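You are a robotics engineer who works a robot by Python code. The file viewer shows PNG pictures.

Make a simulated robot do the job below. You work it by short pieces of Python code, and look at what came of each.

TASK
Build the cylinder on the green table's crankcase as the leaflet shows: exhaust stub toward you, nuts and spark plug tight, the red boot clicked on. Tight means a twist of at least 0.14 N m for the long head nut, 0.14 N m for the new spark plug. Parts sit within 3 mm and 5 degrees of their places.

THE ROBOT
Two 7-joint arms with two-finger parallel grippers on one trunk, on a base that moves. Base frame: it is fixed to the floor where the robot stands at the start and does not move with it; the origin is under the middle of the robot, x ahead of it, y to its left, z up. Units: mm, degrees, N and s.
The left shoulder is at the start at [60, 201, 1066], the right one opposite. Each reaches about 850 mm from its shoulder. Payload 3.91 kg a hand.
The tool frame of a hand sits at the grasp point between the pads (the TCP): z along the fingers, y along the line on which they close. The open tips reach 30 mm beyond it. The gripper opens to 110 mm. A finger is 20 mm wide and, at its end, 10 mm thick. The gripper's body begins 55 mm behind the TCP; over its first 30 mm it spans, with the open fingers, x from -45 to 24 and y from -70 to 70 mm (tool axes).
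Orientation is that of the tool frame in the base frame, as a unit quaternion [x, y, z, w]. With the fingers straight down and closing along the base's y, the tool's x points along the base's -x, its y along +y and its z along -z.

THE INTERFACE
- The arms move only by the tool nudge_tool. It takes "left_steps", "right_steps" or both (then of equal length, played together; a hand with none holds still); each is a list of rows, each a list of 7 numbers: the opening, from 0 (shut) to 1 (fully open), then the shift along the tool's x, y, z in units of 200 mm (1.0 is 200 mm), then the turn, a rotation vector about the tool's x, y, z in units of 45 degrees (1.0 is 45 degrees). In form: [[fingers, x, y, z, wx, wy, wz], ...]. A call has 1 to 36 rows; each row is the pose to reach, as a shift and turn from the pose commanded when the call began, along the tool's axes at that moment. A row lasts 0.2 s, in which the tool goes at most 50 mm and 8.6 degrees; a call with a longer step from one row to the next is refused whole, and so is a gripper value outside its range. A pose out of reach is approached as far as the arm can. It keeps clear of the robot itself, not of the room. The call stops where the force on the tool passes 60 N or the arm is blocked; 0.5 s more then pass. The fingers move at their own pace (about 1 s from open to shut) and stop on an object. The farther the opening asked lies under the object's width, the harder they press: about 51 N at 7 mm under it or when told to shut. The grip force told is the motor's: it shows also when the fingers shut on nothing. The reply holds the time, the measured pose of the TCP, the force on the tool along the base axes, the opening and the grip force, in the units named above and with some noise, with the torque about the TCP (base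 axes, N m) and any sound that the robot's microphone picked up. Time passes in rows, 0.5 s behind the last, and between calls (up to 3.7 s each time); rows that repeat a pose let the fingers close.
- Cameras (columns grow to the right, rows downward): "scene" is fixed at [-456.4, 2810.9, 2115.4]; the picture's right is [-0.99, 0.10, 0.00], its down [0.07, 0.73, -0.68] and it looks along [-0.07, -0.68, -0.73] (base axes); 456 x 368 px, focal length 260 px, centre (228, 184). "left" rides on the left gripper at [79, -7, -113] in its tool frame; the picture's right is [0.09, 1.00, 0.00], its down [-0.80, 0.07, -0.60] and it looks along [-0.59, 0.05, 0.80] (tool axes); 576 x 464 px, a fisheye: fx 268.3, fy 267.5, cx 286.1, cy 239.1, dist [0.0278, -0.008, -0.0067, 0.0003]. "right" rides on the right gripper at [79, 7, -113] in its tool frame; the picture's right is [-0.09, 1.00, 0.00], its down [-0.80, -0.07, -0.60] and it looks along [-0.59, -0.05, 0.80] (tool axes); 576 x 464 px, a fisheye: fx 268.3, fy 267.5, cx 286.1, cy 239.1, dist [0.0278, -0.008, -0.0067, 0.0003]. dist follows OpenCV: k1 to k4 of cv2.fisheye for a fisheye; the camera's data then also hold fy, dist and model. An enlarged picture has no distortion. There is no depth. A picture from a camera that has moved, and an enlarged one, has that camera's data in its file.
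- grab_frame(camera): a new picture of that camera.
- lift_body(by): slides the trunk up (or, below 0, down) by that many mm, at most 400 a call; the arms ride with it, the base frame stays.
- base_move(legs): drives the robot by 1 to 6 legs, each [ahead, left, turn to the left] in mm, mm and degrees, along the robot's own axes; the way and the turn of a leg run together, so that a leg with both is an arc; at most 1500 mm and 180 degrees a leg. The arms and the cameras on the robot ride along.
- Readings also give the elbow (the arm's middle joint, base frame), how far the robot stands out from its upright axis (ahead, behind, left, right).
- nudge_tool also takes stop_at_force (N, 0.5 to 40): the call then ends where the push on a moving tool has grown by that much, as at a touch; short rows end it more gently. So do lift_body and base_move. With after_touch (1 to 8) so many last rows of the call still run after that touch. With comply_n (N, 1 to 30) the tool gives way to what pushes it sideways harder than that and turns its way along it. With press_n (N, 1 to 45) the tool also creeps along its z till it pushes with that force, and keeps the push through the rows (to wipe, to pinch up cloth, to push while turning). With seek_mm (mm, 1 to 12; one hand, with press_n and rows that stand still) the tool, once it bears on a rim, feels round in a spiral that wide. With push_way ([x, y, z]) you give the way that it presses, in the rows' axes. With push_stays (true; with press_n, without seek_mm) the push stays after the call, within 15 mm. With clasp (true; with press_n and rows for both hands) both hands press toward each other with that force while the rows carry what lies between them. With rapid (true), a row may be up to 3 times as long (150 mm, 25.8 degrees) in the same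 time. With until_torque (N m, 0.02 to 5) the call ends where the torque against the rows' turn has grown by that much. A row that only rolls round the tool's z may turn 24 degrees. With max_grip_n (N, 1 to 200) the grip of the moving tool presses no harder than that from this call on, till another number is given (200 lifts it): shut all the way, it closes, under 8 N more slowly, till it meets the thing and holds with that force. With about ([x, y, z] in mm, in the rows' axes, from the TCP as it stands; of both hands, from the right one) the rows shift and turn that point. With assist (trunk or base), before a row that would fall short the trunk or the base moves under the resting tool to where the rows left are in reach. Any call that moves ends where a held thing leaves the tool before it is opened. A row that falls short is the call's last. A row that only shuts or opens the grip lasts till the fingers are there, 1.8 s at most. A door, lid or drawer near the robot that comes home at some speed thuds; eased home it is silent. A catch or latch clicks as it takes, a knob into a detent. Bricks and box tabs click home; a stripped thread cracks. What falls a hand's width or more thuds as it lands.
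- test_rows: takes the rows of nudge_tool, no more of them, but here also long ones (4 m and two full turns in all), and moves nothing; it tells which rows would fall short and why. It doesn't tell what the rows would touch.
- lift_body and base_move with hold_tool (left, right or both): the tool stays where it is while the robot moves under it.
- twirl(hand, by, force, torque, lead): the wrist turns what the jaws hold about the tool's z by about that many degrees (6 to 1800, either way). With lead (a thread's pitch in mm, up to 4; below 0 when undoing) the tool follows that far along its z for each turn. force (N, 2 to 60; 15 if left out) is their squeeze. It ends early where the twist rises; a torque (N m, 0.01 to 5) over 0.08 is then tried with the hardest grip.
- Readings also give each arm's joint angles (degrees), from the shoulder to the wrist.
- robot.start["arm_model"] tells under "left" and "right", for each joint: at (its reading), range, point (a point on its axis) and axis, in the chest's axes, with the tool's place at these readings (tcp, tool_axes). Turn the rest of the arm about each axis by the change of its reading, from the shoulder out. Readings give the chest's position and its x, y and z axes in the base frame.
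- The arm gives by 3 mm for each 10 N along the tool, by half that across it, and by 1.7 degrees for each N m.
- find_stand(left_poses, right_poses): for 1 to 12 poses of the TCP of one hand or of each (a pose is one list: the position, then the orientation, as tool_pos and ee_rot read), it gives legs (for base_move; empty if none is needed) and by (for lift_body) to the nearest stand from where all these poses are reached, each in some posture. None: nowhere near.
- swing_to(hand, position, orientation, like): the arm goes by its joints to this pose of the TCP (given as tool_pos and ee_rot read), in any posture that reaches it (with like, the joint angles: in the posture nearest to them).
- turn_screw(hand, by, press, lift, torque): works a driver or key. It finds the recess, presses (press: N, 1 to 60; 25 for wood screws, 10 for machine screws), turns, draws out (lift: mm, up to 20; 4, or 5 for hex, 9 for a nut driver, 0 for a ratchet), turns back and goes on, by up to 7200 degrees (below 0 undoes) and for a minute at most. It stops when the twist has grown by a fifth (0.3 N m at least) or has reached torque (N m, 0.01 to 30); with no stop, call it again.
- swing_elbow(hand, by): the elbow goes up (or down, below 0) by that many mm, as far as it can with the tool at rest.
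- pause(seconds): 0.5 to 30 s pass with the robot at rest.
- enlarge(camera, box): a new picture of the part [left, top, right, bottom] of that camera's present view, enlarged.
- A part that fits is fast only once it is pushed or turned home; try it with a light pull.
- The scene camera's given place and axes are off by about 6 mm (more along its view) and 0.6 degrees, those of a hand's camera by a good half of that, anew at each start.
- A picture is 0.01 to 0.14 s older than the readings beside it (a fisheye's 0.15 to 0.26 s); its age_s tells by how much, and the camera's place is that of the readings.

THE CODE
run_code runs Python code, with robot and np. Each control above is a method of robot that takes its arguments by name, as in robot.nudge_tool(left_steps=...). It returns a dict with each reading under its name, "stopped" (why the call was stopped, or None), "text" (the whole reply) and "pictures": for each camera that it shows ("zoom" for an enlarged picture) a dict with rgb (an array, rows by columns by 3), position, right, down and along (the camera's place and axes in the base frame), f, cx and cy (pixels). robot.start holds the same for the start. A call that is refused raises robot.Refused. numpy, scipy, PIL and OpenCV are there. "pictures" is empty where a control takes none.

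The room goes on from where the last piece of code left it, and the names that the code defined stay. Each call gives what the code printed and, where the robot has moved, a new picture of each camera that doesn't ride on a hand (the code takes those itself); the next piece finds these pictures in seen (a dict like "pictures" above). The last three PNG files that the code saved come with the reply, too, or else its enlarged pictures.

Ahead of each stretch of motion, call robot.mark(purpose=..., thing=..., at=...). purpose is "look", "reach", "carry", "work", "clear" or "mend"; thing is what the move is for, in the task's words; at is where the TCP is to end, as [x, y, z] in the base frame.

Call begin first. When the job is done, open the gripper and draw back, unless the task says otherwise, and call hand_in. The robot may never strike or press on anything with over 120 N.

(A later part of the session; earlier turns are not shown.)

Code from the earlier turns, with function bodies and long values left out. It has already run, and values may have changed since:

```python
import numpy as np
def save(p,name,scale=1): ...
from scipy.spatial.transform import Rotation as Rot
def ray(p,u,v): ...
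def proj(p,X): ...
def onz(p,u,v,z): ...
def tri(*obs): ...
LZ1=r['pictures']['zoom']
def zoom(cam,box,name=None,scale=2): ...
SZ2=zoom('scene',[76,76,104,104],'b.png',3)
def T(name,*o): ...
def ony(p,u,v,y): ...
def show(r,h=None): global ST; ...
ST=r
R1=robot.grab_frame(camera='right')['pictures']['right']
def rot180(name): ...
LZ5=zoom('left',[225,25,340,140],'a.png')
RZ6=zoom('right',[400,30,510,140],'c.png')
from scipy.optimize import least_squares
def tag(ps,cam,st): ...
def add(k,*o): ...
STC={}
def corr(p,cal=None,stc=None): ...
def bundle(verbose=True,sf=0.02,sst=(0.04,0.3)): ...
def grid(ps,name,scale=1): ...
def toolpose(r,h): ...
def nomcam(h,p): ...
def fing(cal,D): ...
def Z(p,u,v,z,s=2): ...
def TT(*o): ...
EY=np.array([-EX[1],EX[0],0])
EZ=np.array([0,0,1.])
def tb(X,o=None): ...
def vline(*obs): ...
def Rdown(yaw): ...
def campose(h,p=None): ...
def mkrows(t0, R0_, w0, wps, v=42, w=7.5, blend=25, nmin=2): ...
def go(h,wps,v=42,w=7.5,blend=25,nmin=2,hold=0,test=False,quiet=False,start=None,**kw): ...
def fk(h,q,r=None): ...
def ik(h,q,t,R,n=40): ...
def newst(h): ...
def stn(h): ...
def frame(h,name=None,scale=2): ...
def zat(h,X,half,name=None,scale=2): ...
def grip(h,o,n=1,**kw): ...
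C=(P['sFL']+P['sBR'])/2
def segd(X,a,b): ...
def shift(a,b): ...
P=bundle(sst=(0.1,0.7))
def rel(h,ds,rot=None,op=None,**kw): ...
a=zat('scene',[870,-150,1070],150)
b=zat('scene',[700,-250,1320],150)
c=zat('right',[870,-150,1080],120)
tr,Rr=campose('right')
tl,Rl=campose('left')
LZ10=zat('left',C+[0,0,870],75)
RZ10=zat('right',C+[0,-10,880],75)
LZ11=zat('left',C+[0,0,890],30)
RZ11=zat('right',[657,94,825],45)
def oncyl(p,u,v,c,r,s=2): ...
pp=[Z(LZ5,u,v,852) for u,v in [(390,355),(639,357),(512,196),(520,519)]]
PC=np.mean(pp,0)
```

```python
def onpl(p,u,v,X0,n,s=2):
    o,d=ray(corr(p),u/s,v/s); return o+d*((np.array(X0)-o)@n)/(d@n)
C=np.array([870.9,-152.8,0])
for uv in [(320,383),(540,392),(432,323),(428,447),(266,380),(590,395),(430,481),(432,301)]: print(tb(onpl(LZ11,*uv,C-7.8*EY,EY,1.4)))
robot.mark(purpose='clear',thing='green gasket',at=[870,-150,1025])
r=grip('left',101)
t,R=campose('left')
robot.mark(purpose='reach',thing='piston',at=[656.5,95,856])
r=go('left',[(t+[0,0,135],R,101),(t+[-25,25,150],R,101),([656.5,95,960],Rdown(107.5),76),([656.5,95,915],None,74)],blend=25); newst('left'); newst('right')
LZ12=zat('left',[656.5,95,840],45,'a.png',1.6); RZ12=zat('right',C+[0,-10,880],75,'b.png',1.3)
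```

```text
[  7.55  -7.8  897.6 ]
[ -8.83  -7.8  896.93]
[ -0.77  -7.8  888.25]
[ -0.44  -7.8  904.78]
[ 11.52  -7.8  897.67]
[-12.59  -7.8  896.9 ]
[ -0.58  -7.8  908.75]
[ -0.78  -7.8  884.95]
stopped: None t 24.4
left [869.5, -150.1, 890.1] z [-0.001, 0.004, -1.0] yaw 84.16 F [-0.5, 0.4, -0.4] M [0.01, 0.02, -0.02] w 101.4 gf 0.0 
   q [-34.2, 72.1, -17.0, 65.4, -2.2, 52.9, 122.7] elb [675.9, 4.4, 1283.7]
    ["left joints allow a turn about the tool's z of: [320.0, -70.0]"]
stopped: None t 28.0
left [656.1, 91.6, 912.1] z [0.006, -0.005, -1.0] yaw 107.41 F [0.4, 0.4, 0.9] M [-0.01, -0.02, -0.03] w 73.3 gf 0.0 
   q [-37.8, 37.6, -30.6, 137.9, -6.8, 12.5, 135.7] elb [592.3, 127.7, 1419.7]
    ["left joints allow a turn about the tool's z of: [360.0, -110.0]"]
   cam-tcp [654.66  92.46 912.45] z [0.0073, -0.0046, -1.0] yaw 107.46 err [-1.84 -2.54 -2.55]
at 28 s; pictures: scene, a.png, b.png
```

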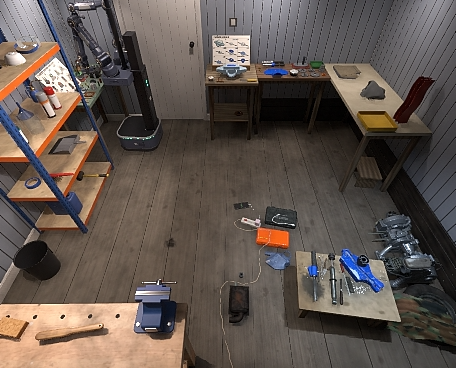

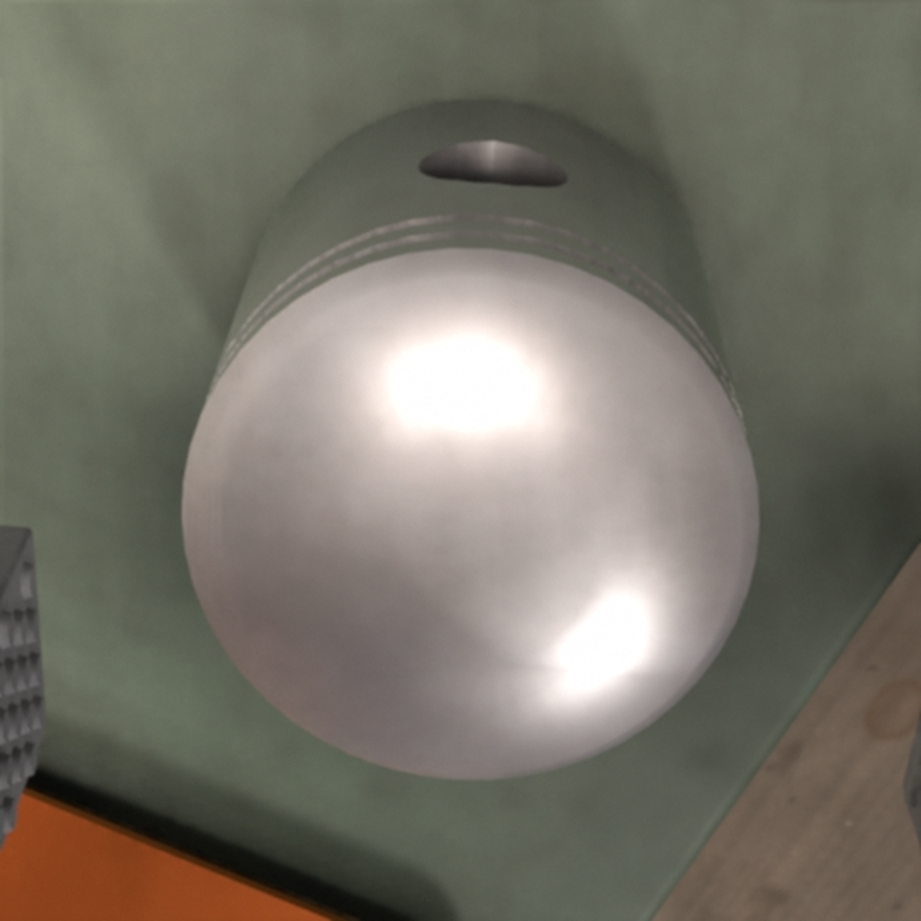

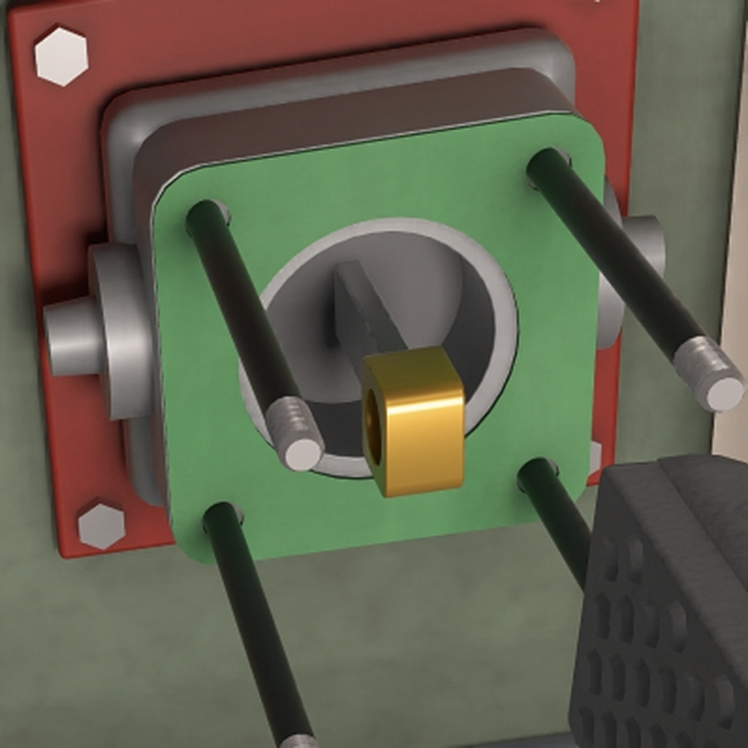

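```python
def circ(pts):
    pts=np.array(pts)[:,:2]; A=np.c_[2*pts,np.ones(len(pts))]; x=np.linalg.lstsq(A,(pts**2).sum(1),rcond=None)[0]
    r=np.sqrt(x[2]+x[0]**2+x[1]**2); return x[:2],r,np.linalg.norm(pts-x[:2],axis=1)-r
pts=[(182,510),(760,520),(470,779),(475,249),(270,705),(670,712)]
for z in (850,852,854):
    c,r_,e=circ([Z(LZ12,u,v,z,1.6) for u,v in pts]); c=np.r_[c,z]; print(z,c,r_,e)
    a=oncyl(LZ12,419,167,c,r_,1.6); b=oncyl(LZ12,568,178,c,r_,1.6); print(a,b,(a[1]+b[1])/2+180,np.linalg.norm(a[0]-b[0]))
print(campose('left')[0])
pts=[(1098-806,520),(1471-806,315),(1368-806,191),(1190-806,644)]
for z in (848,850,852,854): print(z,circ([Z(RZ11,u,v,z,1.4) for u,v in pts]))
```

```text
850 [655.68  95.49 850.  ] 29.085639804427004 [-0.   -0.02 -0.24 -0.03  0.14  0.15]
(array([671.72,  71.23, 821.46]), np.float64(-56.517916347703064)) (array([656.87,  66.43, 821.15]), np.float64(-87.64957004002986)) 107.91625680613353 15.613065609833571
852 [655.99  94.59 852.  ] 28.758170973960233 [-0.   -0.02 -0.24 -0.03  0.14  0.15]
(array([671.86,  70.6 , 823.78]), np.float64(-56.51791634771323)) (array([657.17,  65.85, 823.48]), np.float64(-87.64957004004334)) 107.91625680612171 15.437281533238428
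854 [656.31  93.68 854.  ] 28.430702143480513 [-0.   -0.02 -0.23 -0.03  0.13  0.15]
(array([671.99,  69.97, 826.11]), np.float64(-56.517916347713026)) (array([657.48,  65.28, 825.8 ]), np.float64(-87.64957004006686)) 107.91625680611006 15.261497456646042
[654.66  92.46 912.45]
848 (array([657.53,  98.51]), np.float64(28.72975737814305), array([-0.06, -0.05,  0.06,  0.05]))
850 (array([657.45,  97.2 ]), np.float64(28.615092314678634), array([-0.06, -0.05,  0.06,  0.05]))
852 (array([657.38,  95.89]), np.float64(28.500427251216042), array([-0.06, -0.05,  0.06,  0.05]))
854 (array([657.31,  94.58]), np.float64(28.385762187742806), array([-0.06, -0.05,  0.06,  0.05]))
at 28 s; pictures: none, as the robot has not moved
```

```python
def pose(h):
    t,R=campose(h); t2,R2=toolpose(ST,h)
    return (t+t2)/2,Rot.from_matrix([R,R,R2]).mean().as_matrix()
def mv(h,wps,**kw):
    r=go(h,wps,start=pose(h),**kw)
    if not kw.get('test'): newst('left'); newst('right')
    return r
r=mv('left',[([656,94.6,890],Rdown(107.9),70),([656,94.6,857],None,68)],v=25,blend=10)
r=grip('left',45,max_grip_n=30)
tg,Rg=pose('left'); print(tg)
if 53<r['left_grip_width']<58:
    robot.mark(purpose='carry',thing='piston',at=[870.9,-152.8,928])
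    r=mv('left',[(tg+[0,0,60],None,None),(C+[-75,85,1050],Rdown(88),None),(C+[0,0,1055],Rdown(84.5),None),(C+[0,0,1040],None,None)],blend=25)
    LZ13=zat('left',C+[0,0,1000],65,'a.png',1.6); RZ13=zat('right',C+[0,0,990],65,'b.png',1.6)
```

```text
stopped: None t 29.6
left [656.2, 98.8, 856.5] z [-0.003, -0.0, -1.0] yaw 107.98 F [0.2, 0.9, 0.5] M [0.01, 0.0, 0.0] w 67.3 gf 0.0 
   q [-29.1, 49.7, -26.1, 136.1, -5.2, 1.2, 133.6] elb [651.3, 98.8, 1372.4]
    ["left joints allow a turn about the tool's z of: [360.0, -120.0]"]
   cam-tcp [654.93  98.12 856.91] z [-0.0022, -0.0009, -1.0] yaw 108.12 err [-1.07  3.52 -0.09]
stopped: None t 30.6
left [658.3, 98.3, 857.3] z [-0.004, 0.001, -1.0] yaw 107.98 F [-0.4, 0.3, -0.3] M [-0.04, 0.01, -0.02] w 56.9 gf 30.0 
   q [-29.0, 49.8, -26.1, 135.9, -5.2, 1.5, 133.5] elb [649.1, 102.1, 1373.2]
    ["left joints allow a turn about the tool's z of: [360.0, -120.0]"]
[657.49  98.49 857.25]
stopped: None t 33.6
left [868.9, -155.7, 1039.8] z [0.003, 0.003, -1.0] yaw 84.73 F [0.3, -0.4, -2.2] M [0.04, 0.04, 0.02] w 56.8 gf 29.8 
   q [-39.3, 59.5, -18.1, 61.2, -2.4, 70.2, 123.8] elb [638.5, 28.2, 1352.6]
    ["left joints allow a turn about the tool's z of: [320.0, -70.0]"]
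   cam-tcp [ 869.63 -155.74 1040.81] z [0.0043, 0.0014, -1.0] yaw 84.75 err [-1.27 -2.94  0.81]
at 34 s; pictures: scene, a.png, b.png
```

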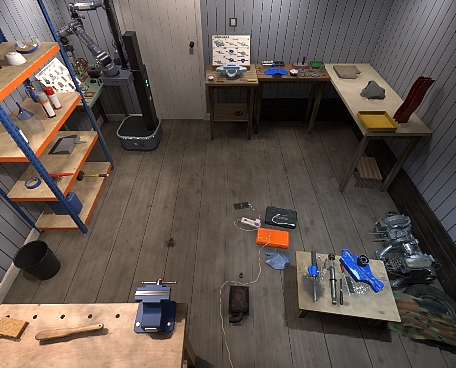

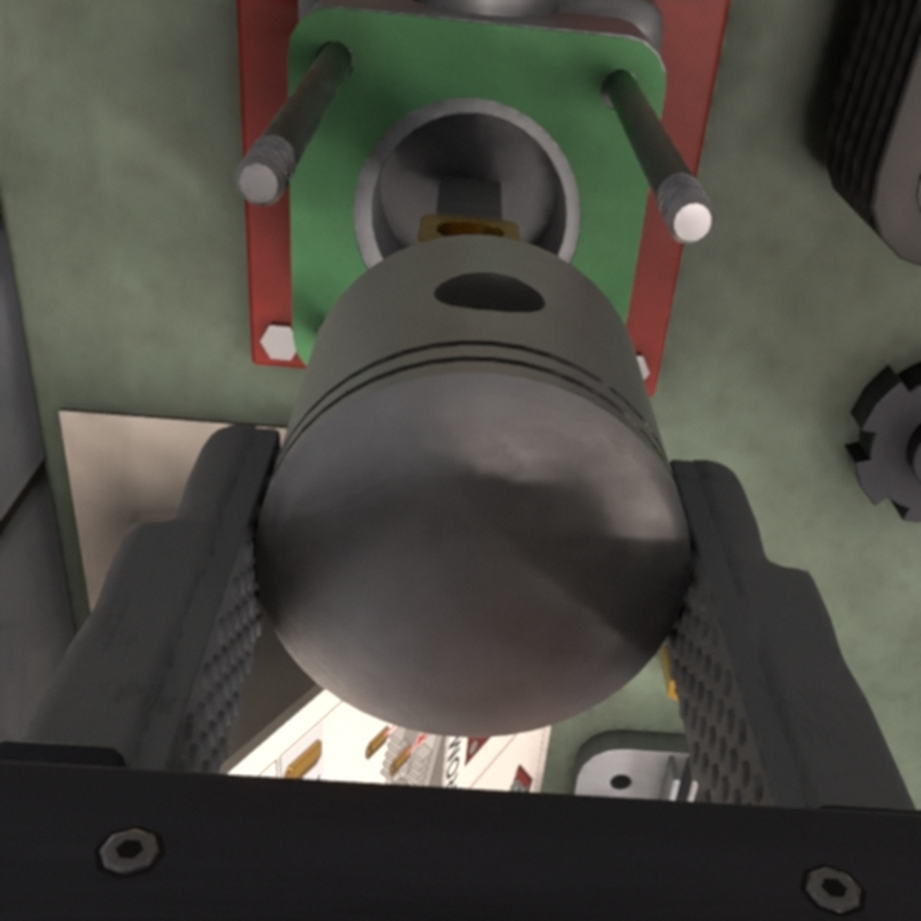

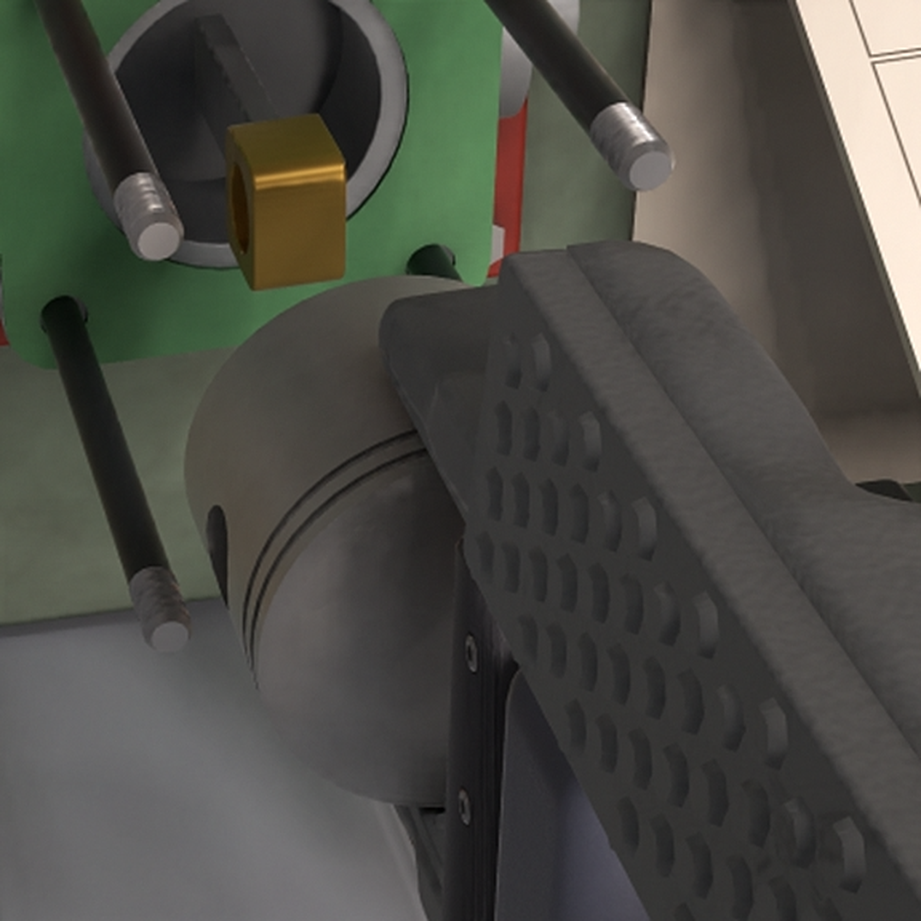

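```python
TH=-5.45; EX=np.array([np.cos(np.radians(TH)),np.sin(np.radians(TH)),0]); EY=np.array([-EX[1],EX[0],0])
def W(tx,ty,z): return C+tx*EX+ty*EY+z*EZ
HS=35.55; ZS=973.5
STUD={'FR':W(-HS,-HS,ZS),'FL':W(-HS,HS,ZS),'BR':W(HS,-HS,ZS),'BL':W(HS,HS,ZS)}
def locate(obs,sr=0.1,stt=0.9,quiet=False):
    p0=obs[0][0]
    def f(x): return np.concatenate([(proj(corr(p,None,x),X)-np.array([u,v])/s)/0.7 for p,u,v,s,X in obs]+[x/np.array([sr]*3+[stt]*3)])
    o=least_squares(f,np.zeros(6)); STC[p0['st']]=o.x
    if not quiet: print('locate',p0['st'],o.x,'res',(o.fun[:-6]*0.7).round(1))
    return truepose(p0)
def truepose(p):
    h=p['cam']; n=corr(nomcam(h,p)); q=corr(p)
    R=np.array([q['right'],q['down'],q['along']]).T@np.array([n['right'],n['down'],n['along']])
    return q['position']-R@n['position'],R
s=1.6
t,R=locate([(LZ13,260,184,s,STUD['BR']),(LZ13,692,222,s,STUD['FR'])]); print(tb(t),R[:,2])
locate([(RZ13,159,241,s,STUD['FR']),(RZ13,649,171,s,STUD['FL']),(RZ13,170,636,s,STUD['BR'])])
pts=[(259,540),(690,555),(470,736),(475,369),(325,680),(625,686)]
for dz in (4,5,6,7):
    z=t[2]-dz; c,r_,e=circ([Z(LZ13,u,v,z,s) for u,v in pts]); c=np.r_[c,z]; print(dz,tb(c),r_,e)
    a=oncyl(LZ13,434,293,c,r_,s); b=oncyl(LZ13,545,303,c,r_,s); print('  ',tb(a[0]),tb(b[0]),(a[1]+b[1])/2+180)
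print([tb(Z(RZ13,u,v,t[2]-5,s)) for u,v in [(258,660),(400,806),(310,770)]])
c,r_,e=circ([Z(RZ13,u,v,t[2]-60.5,s) for u,v in [(185,465),(400,277),(260,336),(210,390),(330,291)]]); print(tb(np.r_[c,0]),r_,e)
```

```text
locate L13 [ 0.08  0.05 -0.03 -0.91  1.59  1.94] res [-0.5 -0.3  0.7  0.7]
[  -2.11   -1.4  1042.88] [ 0.  0. -1.]
locate R8 [ 0.05 -0.07 -0.    0.21  0.39  0.94] res [-0.  -0.1  0.3 -0.1 -0.2  0.3]
4 [  -2.45   -6.54 1038.88] 28.18297340324939 [ 0.04 -0.3   0.3   0.19 -0.35  0.11]
   [   5.68  -33.52 1011.35] [  -9.45  -33.84 1012.4 ] 85.75180416870032
5 [  -2.5    -5.88 1037.88] 28.421056668823518 [ 0.04 -0.31  0.31  0.19 -0.35  0.11]
   [   5.7   -33.09 1010.12] [  -9.56  -33.41 1011.17] 85.75180416870407
6 [  -2.55   -5.21 1036.88] 28.659139934358322 [ 0.04 -0.31  0.31  0.19 -0.35  0.12]
   [   5.72  -32.65 1008.89] [  -9.66  -32.98 1009.95] 85.75180416870501
7 [  -2.59   -4.55 1035.88] 28.897223199912936 [ 0.04 -0.31  0.31  0.19 -0.36  0.12]
   [   5.75  -32.22 1007.65] [  -9.77  -32.54 1008.73] 85.75180416870964
[array([  -3.26,  -34.77, 1037.88]), array([  25.02,  -15.01, 1037.88]), array([  16.63,  -27.64, 1037.88])]
[ 0.97 -4.33  0.  ] 29.845845601664664 [ 0.01 -0.1  -0.29  0.1   0.28]
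at 34 s; pictures: none, as the robot has not moved
```

```python
PT=R.T@(W(-2.5,-5.7,1037.6)-t); print('piston in tool',PT)
def D(tx,ty,z): return tx*EX+ty*EY+z*EZ
r=rel('left',[D(2.4,5.0,-25),D(2.4,5.0,-69)],rot=[0,0.25,-1.2],v=22,blend=10)
LZ14=zat('left',C+[0,-10,950],75,'a.png',1.6); RZ14=zat('right',C+[0,0,930],65,'b.png',1.3)
print([ (k,(proj(corr(LZ14),X)*1.6).round()) for k,X in STUD.items()])
```

```text
piston in tool [4.32 0.42 5.26]
stopped: None t 35.2
left [872.2, -150.7, 970.5] z [0.0, 0.003, -1.0] yaw 83.19 F [-0.2, -0.5, -1.0] M [0.02, 0.0, 0.06] w 56.8 gf 29.7 
   q [-36.8, 64.4, -17.7, 65.0, -2.2, 61.3, 121.6] elb [653.0, 17.1, 1328.2]
    ["left joints allow a turn about the tool's z of: [320.0, -70.0]"]
   cam-tcp [ 871.37 -150.35  971.55] z [-0.002, 0.0007, -1.0] yaw 83.20 err [-1.12  0.64 -0.26]
[('FR', array([694., 451.])), ('FL', array([618., 750.])), ('BR', array([261., 426.])), ('BL', array([299., 738.]))]
at 35 s; pictures: scene, a.png, b.png
```

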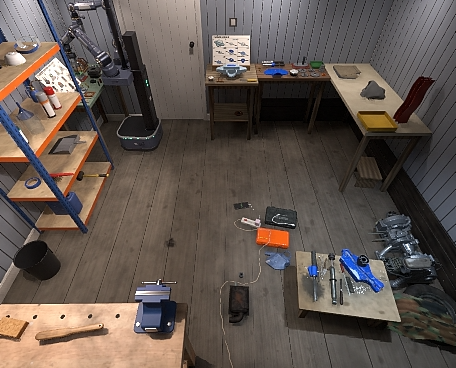

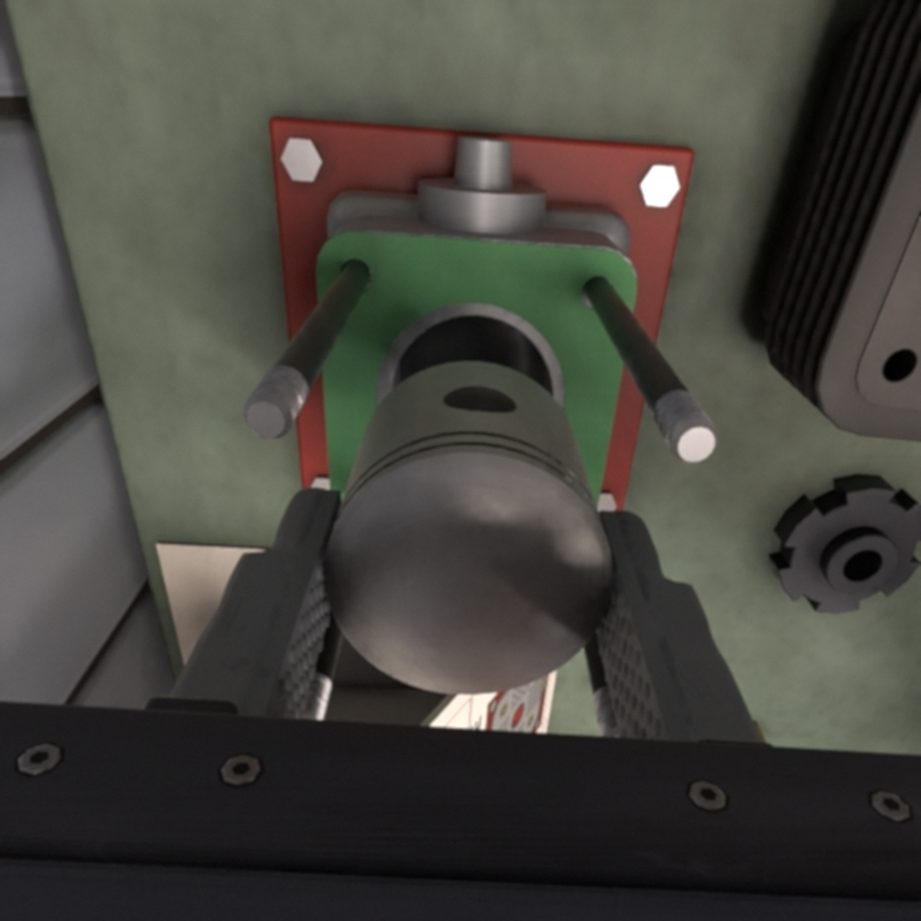

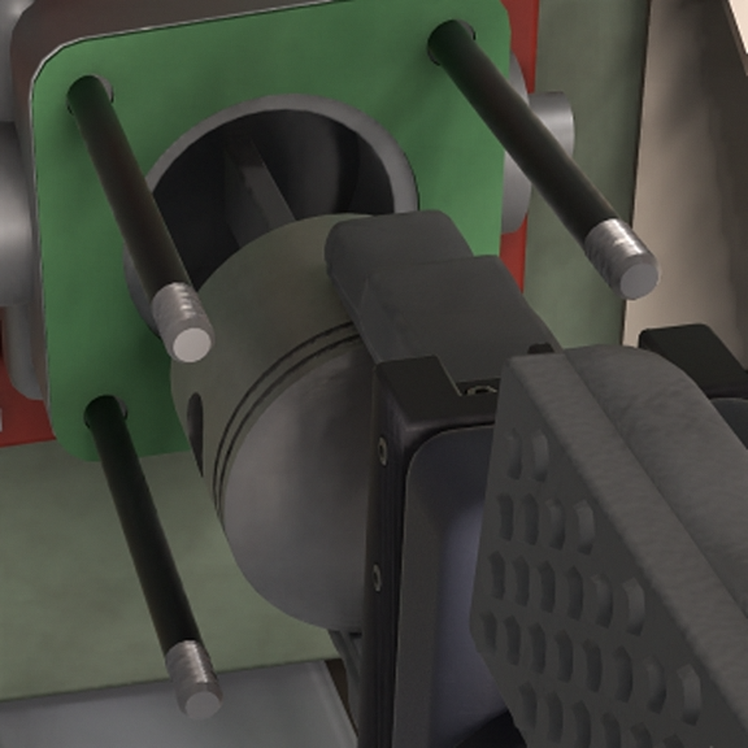

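```python
s=1.6
print(tb(P['bolt']),tb(P['bolt2']))
BOLT={'FR':W(-59,-59,810),'FL':W(-59,59,810),'BR':W(59,-59,810),'BL':W(59,59,810)}
t,R=locate([(LZ14,265,418,s,STUD['BR']),(LZ14,696,444,s,STUD['FR']),(LZ14,301,160,s,BOLT['BR']),(LZ14,660,186,s,BOLT['FR'])])
e=tb(t+R@PT); yaw=np.degrees(np.arctan2(-R[0,1],R[1,1])); print(e,R[:,2].round(4).tolist(),yaw)
if np.hypot(*e[:2])<3:
    r=rel('left',[D(-e[0],-e[1],-3),D(-e[0],-e[1],-47)],v=4,blend=1,stop_at_force=4)
    LZ15=zat('left',C+[0,-10,915],75); RZ15=zat('right',C+[0,0,910],65); grid([LZ15,RZ15],'a.png',1.4)
```

```text
[-59.22  59.1  810.95] [-59.2  -58.67 810.51]
locate L14 [ 0.02 -0.03  0.03  0.49  0.71  1.21] res [-0.2  0.5  0.2 -0.2 -0.1 -0.   0.1 -0. ]
[  0.14  -1.03 967.53] [-0.0015, 0.001, -1.0] 83.23151843106133
stopped: stopped in row 10 (left hand): the force on the tool changed by as much as was asked; the commanded pose now lies on the row's line, as far along as the tool got t 37.6
left [870.9, -148.8, 945.1] z [0.0, 0.003, -1.0] yaw 83.19 F [-0.4, 0.1, -2.5] M [0.02, 0.02, 0.01] w 56.8 gf 29.8 
   q [-36.0, 66.6, -17.6, 65.8, -2.0, 58.3, 121.4] elb [661.0, 14.9, 1317.8]
    ["left joints allow a turn about the tool's z of: [320.0, -70.0]", "stopped in row 10 (left hand): the force on the tool changed by as much as was asked; the commanded pose now lies on the row's line, as far along as the tool got"]
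   cam-tcp [ 871.15 -148.8   946.29] z [-0.0019, 0.0012, -1.0] yaw 83.29 err [-0.18  0.52 21.74]
at 38 s; pictures: scene, a.png
```

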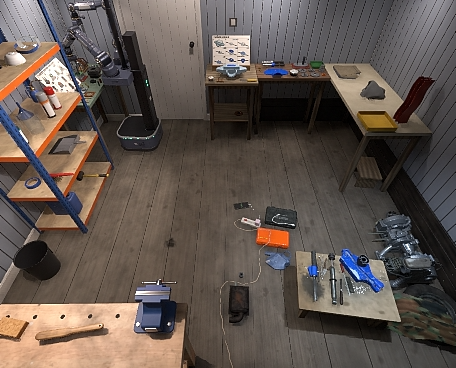

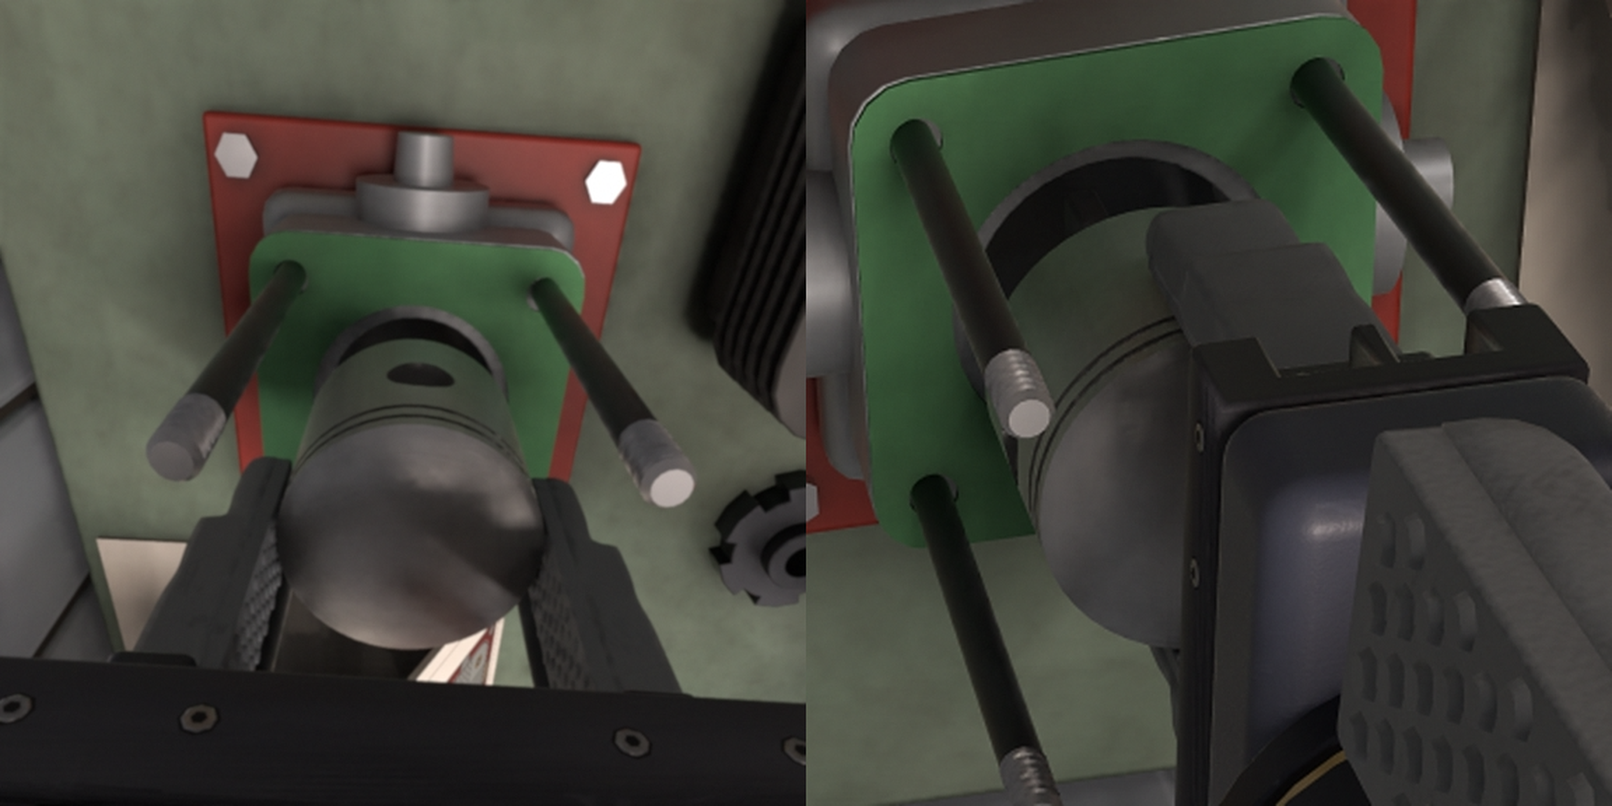

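```python
s=1.4
t,R=locate([(LZ15,173,459,s,STUD['BR']),(LZ15,671,488,s,STUD['FR']),(LZ15,236,155,s,BOLT['BR']),(LZ15,605,182,s,BOLT['FR'])])
e=tb(t+R@PT); print(e,tb(t))
LZ16=zat('left',W(0,-8,930),38,'a.png',2)
print(ST['text'])
```

```text
locate L15 [ 0.05  0.04  0.04  0.77 -0.02 -1.66] res [-0.1  0.5 -0.4 -0.9  0.1  0.1  0.6  0.4]
[ -0.03  -0.15 939.43] [  0.49   4.15 944.7 ]
time_s: 37.6
left_tool_pos: [870.9, -148.8, 945.1]
left_ee_rot: [-0.664, 0.748, 0.001, 0.001]
left_force: [-0.4, 0.1, -2.5]
left_moment: [0.02, 0.02, 0.01]
left_grip_width: 56.8
left_finger_force: 29.8
left_joint angles: [-36.0, 66.6, -17.6, 65.8, -2.0, 58.3, 121.4]
left_elbow: [661.0, 14.9, 1317.8]
right_tool_pos: [716.3, -251.7, 1242.3]
right_ee_rot: [0.083, 0.997, 0.0, -0.001]
right_force: [0.3, -0.8, 0.1]
right_moment: [0.0, 0.02, 0.03]
right_grip_width: 110.0
right_finger_force: 0.0
right_joint angles: [-9.4, 10.8, 13.8, 86.7, -20.9, 91.0, 24.4]
right_elbow: [411.9, -332.6, 1441.7]
left joints allow a turn about the tool's z of: [320.0, -70.0]
trunk travel left (down, up): [-571.0, 19.0]
robot x, y, heading: [343.0, -10.0, -9.9]
stands out: [603.0, 287.0, 297.0, 381.0]
chest position: [344.6, -9.9, 1126.5]
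chest axes: [[0.9862, -0.1658, -0.0021], [0.1658, 0.9862, 0.0008], [0.0019, -0.0012, 1.0]]
stopped in row 10 (left hand): the force on the tool changed by as much as was asked; the commanded pose now lies on the row's line, as far along as the tool got
at 38 s; pictures: a.png
```

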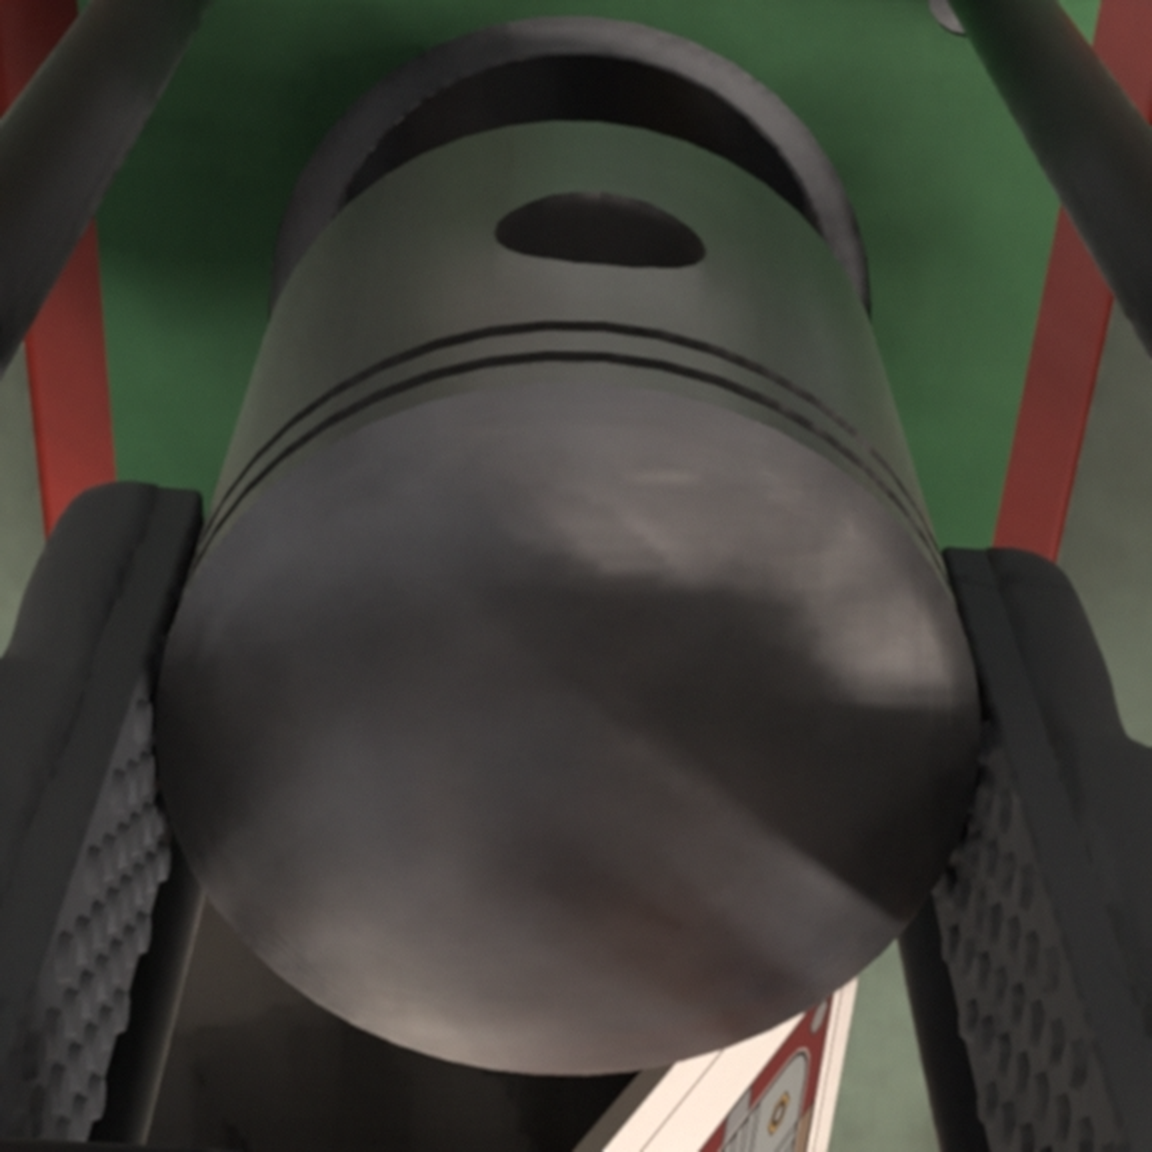

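```python
def intool(p,u,v,s,z): return onz(corr(nomcam(p['cam'],p)),u/s,v/s,z)
print(intool(LZ13,434,293,1.6,33),intool(LZ16,495,233,2,33),intool(LZ13,470,736,1.6,5),intool(LZ16,565,1076,2,5),intool(LZ13,475,235,1.6,60),intool(LZ16,575,120,2,60))
r=rel('left',[D(0,0,-21)],v=2,blend=1,stop_at_force=6)
LZ15=zat('left',C+[0,-10,915],75); RZ15=zat('right',C+[0,0,910],65); grid([LZ15,RZ15],'a.png',1.4)
```

```text
[31.71 -7.62 33.  ] [31.57 -7.57 33.  ] [-24.13   1.82   5.  ] [-24.65   2.04   5.  ] [32.04 -2.12 60.  ] [32.14 -1.89 60.  ]
stopped: stopped in row 12 (left hand): the force on the tool changed by as much as was asked; the commanded pose now lies on the row's line, as far along as the tool got t 40.6
left [871.4, -149.8, 928.0] z [0.0, 0.003, -1.0] yaw 83.19 F [0.2, -0.4, 0.1] M [0.0, 0.01, -0.02] w 56.8 gf 29.4 
   q [-35.6, 68.2, -17.6, 65.9, -1.8, 56.5, 121.3] elb [664.1, 12.8, 1306.0]
    ["left joints allow a turn about the tool's z of: [320.0, -70.0]", "stopped in row 12 (left hand): the force on the tool changed by as much as was asked; the commanded pose now lies on the row's line, as far along as the tool got"]
   cam-tcp [ 870.92 -149.48  928.7 ] z [-0.0021, 0.0013, -1.0] yaw 83.37 err [-0.23 -0.68  3.41]
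at 41 s; pictures: scene, a.png
```

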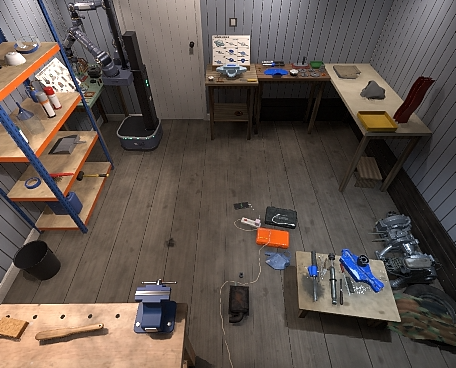

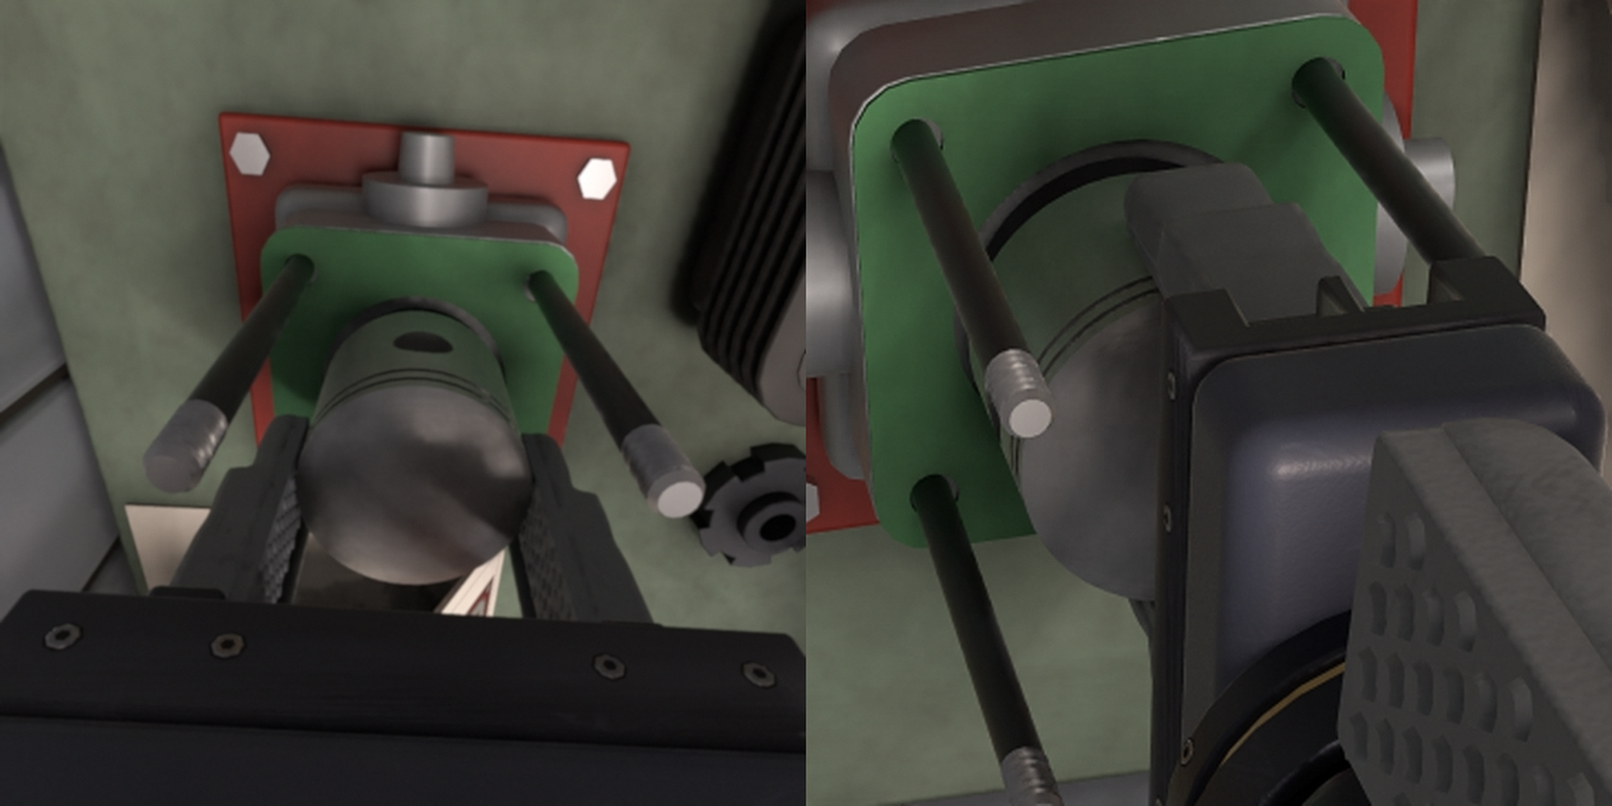

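```python
robot.mark(purpose='clear',thing='piston',at=[820,105,1150])
r=grip('left',70)
t,R=pose('left')
r=mv('left',[(t+[0,0,105],R,70),([820,105,1150],Rdown(-8),104)],blend=18)
L3=frame('left','a.png',1.5); RZ16=zat('right',C+[0,0,910],60,'b.png',1.4)
def Rtilt(az,tilt):
    # tool x leans to azimuth az; tool z is tilted by 'tilt' from straight down toward that azimuth
    return Rdown(az-180)@Rot.from_euler('y',tilt,degrees=True).as_matrix()
print(P['pin'],Rtilt(130,60))
q=ST['right_joint angles']
for az in (85,110,130):
    Rp=Rtilt(az,60); tp=P['pin']-Rp@np.array([2,0,19]); q1,p=ik('right',q,tp,Rp); print(az,tp,q1,p[3],p[5])
    Ri=Rtilt(264.5,-30); ti=W(0,-85,895)-Ri@np.array([2,0,19]); q2,p=ik('right',q1,ti,Ri); print('   ',ti,q2,p[3],p[5],Ri@np.array([-.866,0,.5]))
```

```text
stopped: None t 41.3
left [873.0, -151.0, 928.3] z [-0.001, 0.004, -1.0] yaw 83.35 F [-0.1, 0.4, 0.1] M [0.0, -0.02, 0.01] w 69.8 gf 0.1 
   q [-35.5, 68.3, -17.6, 65.6, -1.8, 56.7, 121.3] elb [664.1, 12.8, 1306.0]
    ["left joints allow a turn about the tool's z of: [320.0, -70.0]"]
stopped: None t 45.8
left [820.1, 106.2, 1149.6] z [-0.004, -0.004, -1.0] yaw -7.91 F [-0.2, -0.3, 0.4] M [-0.03, 0.03, 0.0] w 102.6 gf 0.1 
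   q [-16.6, 18.7, -5.4, 91.8, -18.4, 74.5, 18.7] elb [547.3, 242.6, 1437.2]
    ["left joints allow a turn about the tool's z of: [200.0, -160.0]"]
   cam-tcp [ 819.86  106.25 1149.29] z [-0.0066, -0.0017, -1.0] yaw -7.93 err [-0.14  1.25 -0.71]
[617.36  33.8  848.68] [[-0.32  0.77 -0.56]
 [ 0.38  0.64  0.66]
 [ 0.87  0.   -0.5 ]]
85 [615.84  16.42 856.45] [ 36.78  88.13  38.7  126.65  33.39 -10.67  28.22] [ 602.37 -452.83 1068.21] [ 600.46 -160.46  958.95]
    [ 862.08 -245.15  912.45] [ 30.52  62.53  41.71  78.64 -33.2   54.94 -79.25] [ 589.89 -453.46 1221.47] [ 852.25 -347.19 1089.99] [ 0.1  1.  -0. ]
110 [623.33  17.4  856.45] [ 10.45  74.31  21.84 111.87  28.27  26.16  38.08] [ 668.9  -355.48 1192.86] [ 684.15 -149.4   958.96]
    [ 862.08 -245.15  912.45] [ 30.1   62.21  40.88  78.64 -32.28  54.65 -79.79] [ 590.49 -451.94 1223.85] [ 852.25 -347.19 1089.99] [ 0.1  1.  -0. ]
130 [628.58  20.43 856.45] [-0.98 75.54 16.68 98.82 17.02 47.19 43.69] [ 686.51 -294.43 1208.42] [ 742.78 -115.51  958.96]
    [ 862.08 -245.15  912.45] [ 30.4   62.43  41.47  78.64 -32.94  54.85 -79.4 ] [ 590.06 -453.02 1222.16] [ 852.25 -347.19 1089.99] [ 0.1  1.  -0. ]
at 46 s; pictures: scene, a.png, b.png
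```

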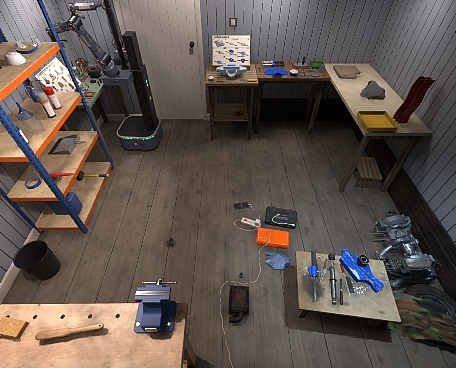

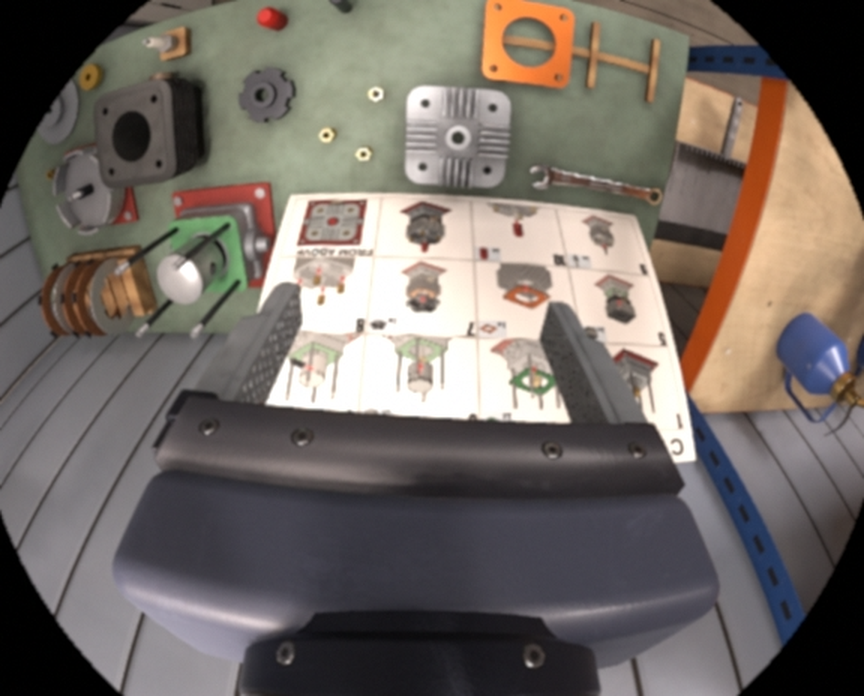

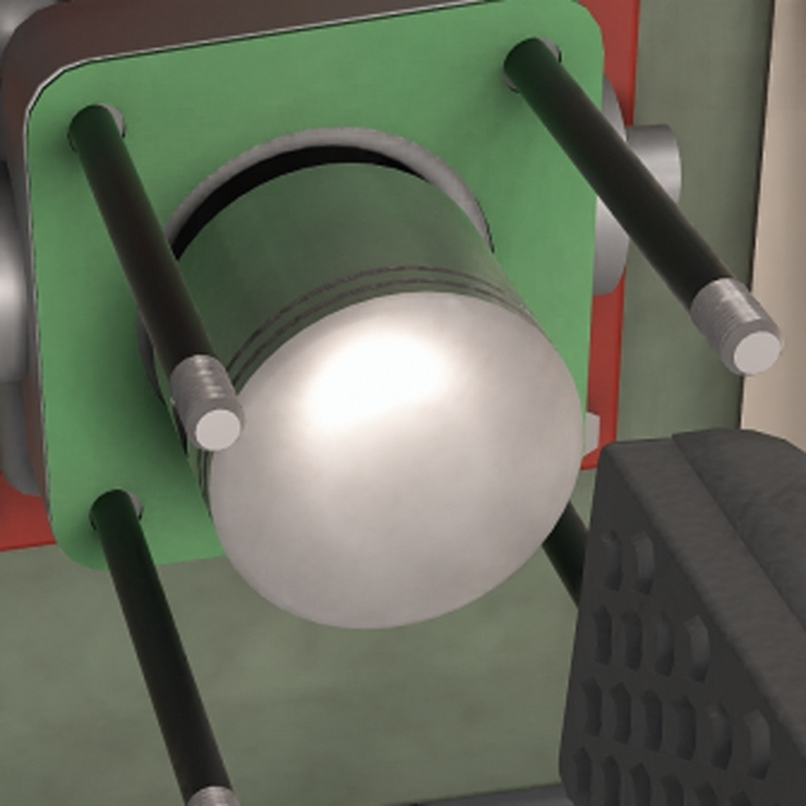

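```python
print('table right',Z(R1,267,152,796.5),Z(R1,345,400,796.5))
robot.mark(purpose='reach',thing='piston pin',at=[626,19,856])
Rp=Rtilt(120,60); tp=P['pin']-Rp@np.array([2,0,19])
pre=tp-Rp[:,2]*30+[0,0,15]
wp=[(pre+[15,-35,70],Rtilt(122,57),45),(pre,Rp,36)]
mv('right',wp,test=True)
r=mv('right',wp)
RZ17=zat('right',P['pin']-[0,0,10],45,'a.png',1.6); LZ17=zat('left',[640,0,860],90,'b.png',1.3)
print(proj(corr(RZ17),P['pin'])*1.6)
```

```text
table right [ 536.51 -531.76  796.5 ] [ 841.3  -565.98  796.5 ]
14 every row is in reach
stopped: None t 49.9
right [637.8, -5.6, 887.5] z [-0.432, 0.751, -0.5] yaw -60.13 F [-0.6, 0.0, -0.1] M [-0.02, -0.04, 0.04] w 34.7 gf 0.0 
   q [2.3, 66.6, 14.9, 107.3, 27.2, 43.3, 39.2] elb [661.9, -325.7, 1250.0]
    ["right joints allow a turn about the tool's z of: [160.0, -280.0]"]
   cam-tcp [638.94  -4.96 887.52] z [-0.4306, 0.7525, -0.4983] yaw -60.22 err [-0.14 -1.14  1.07]
[452.34 420.91]
at 50 s; pictures: scene, a.png, b.png
```

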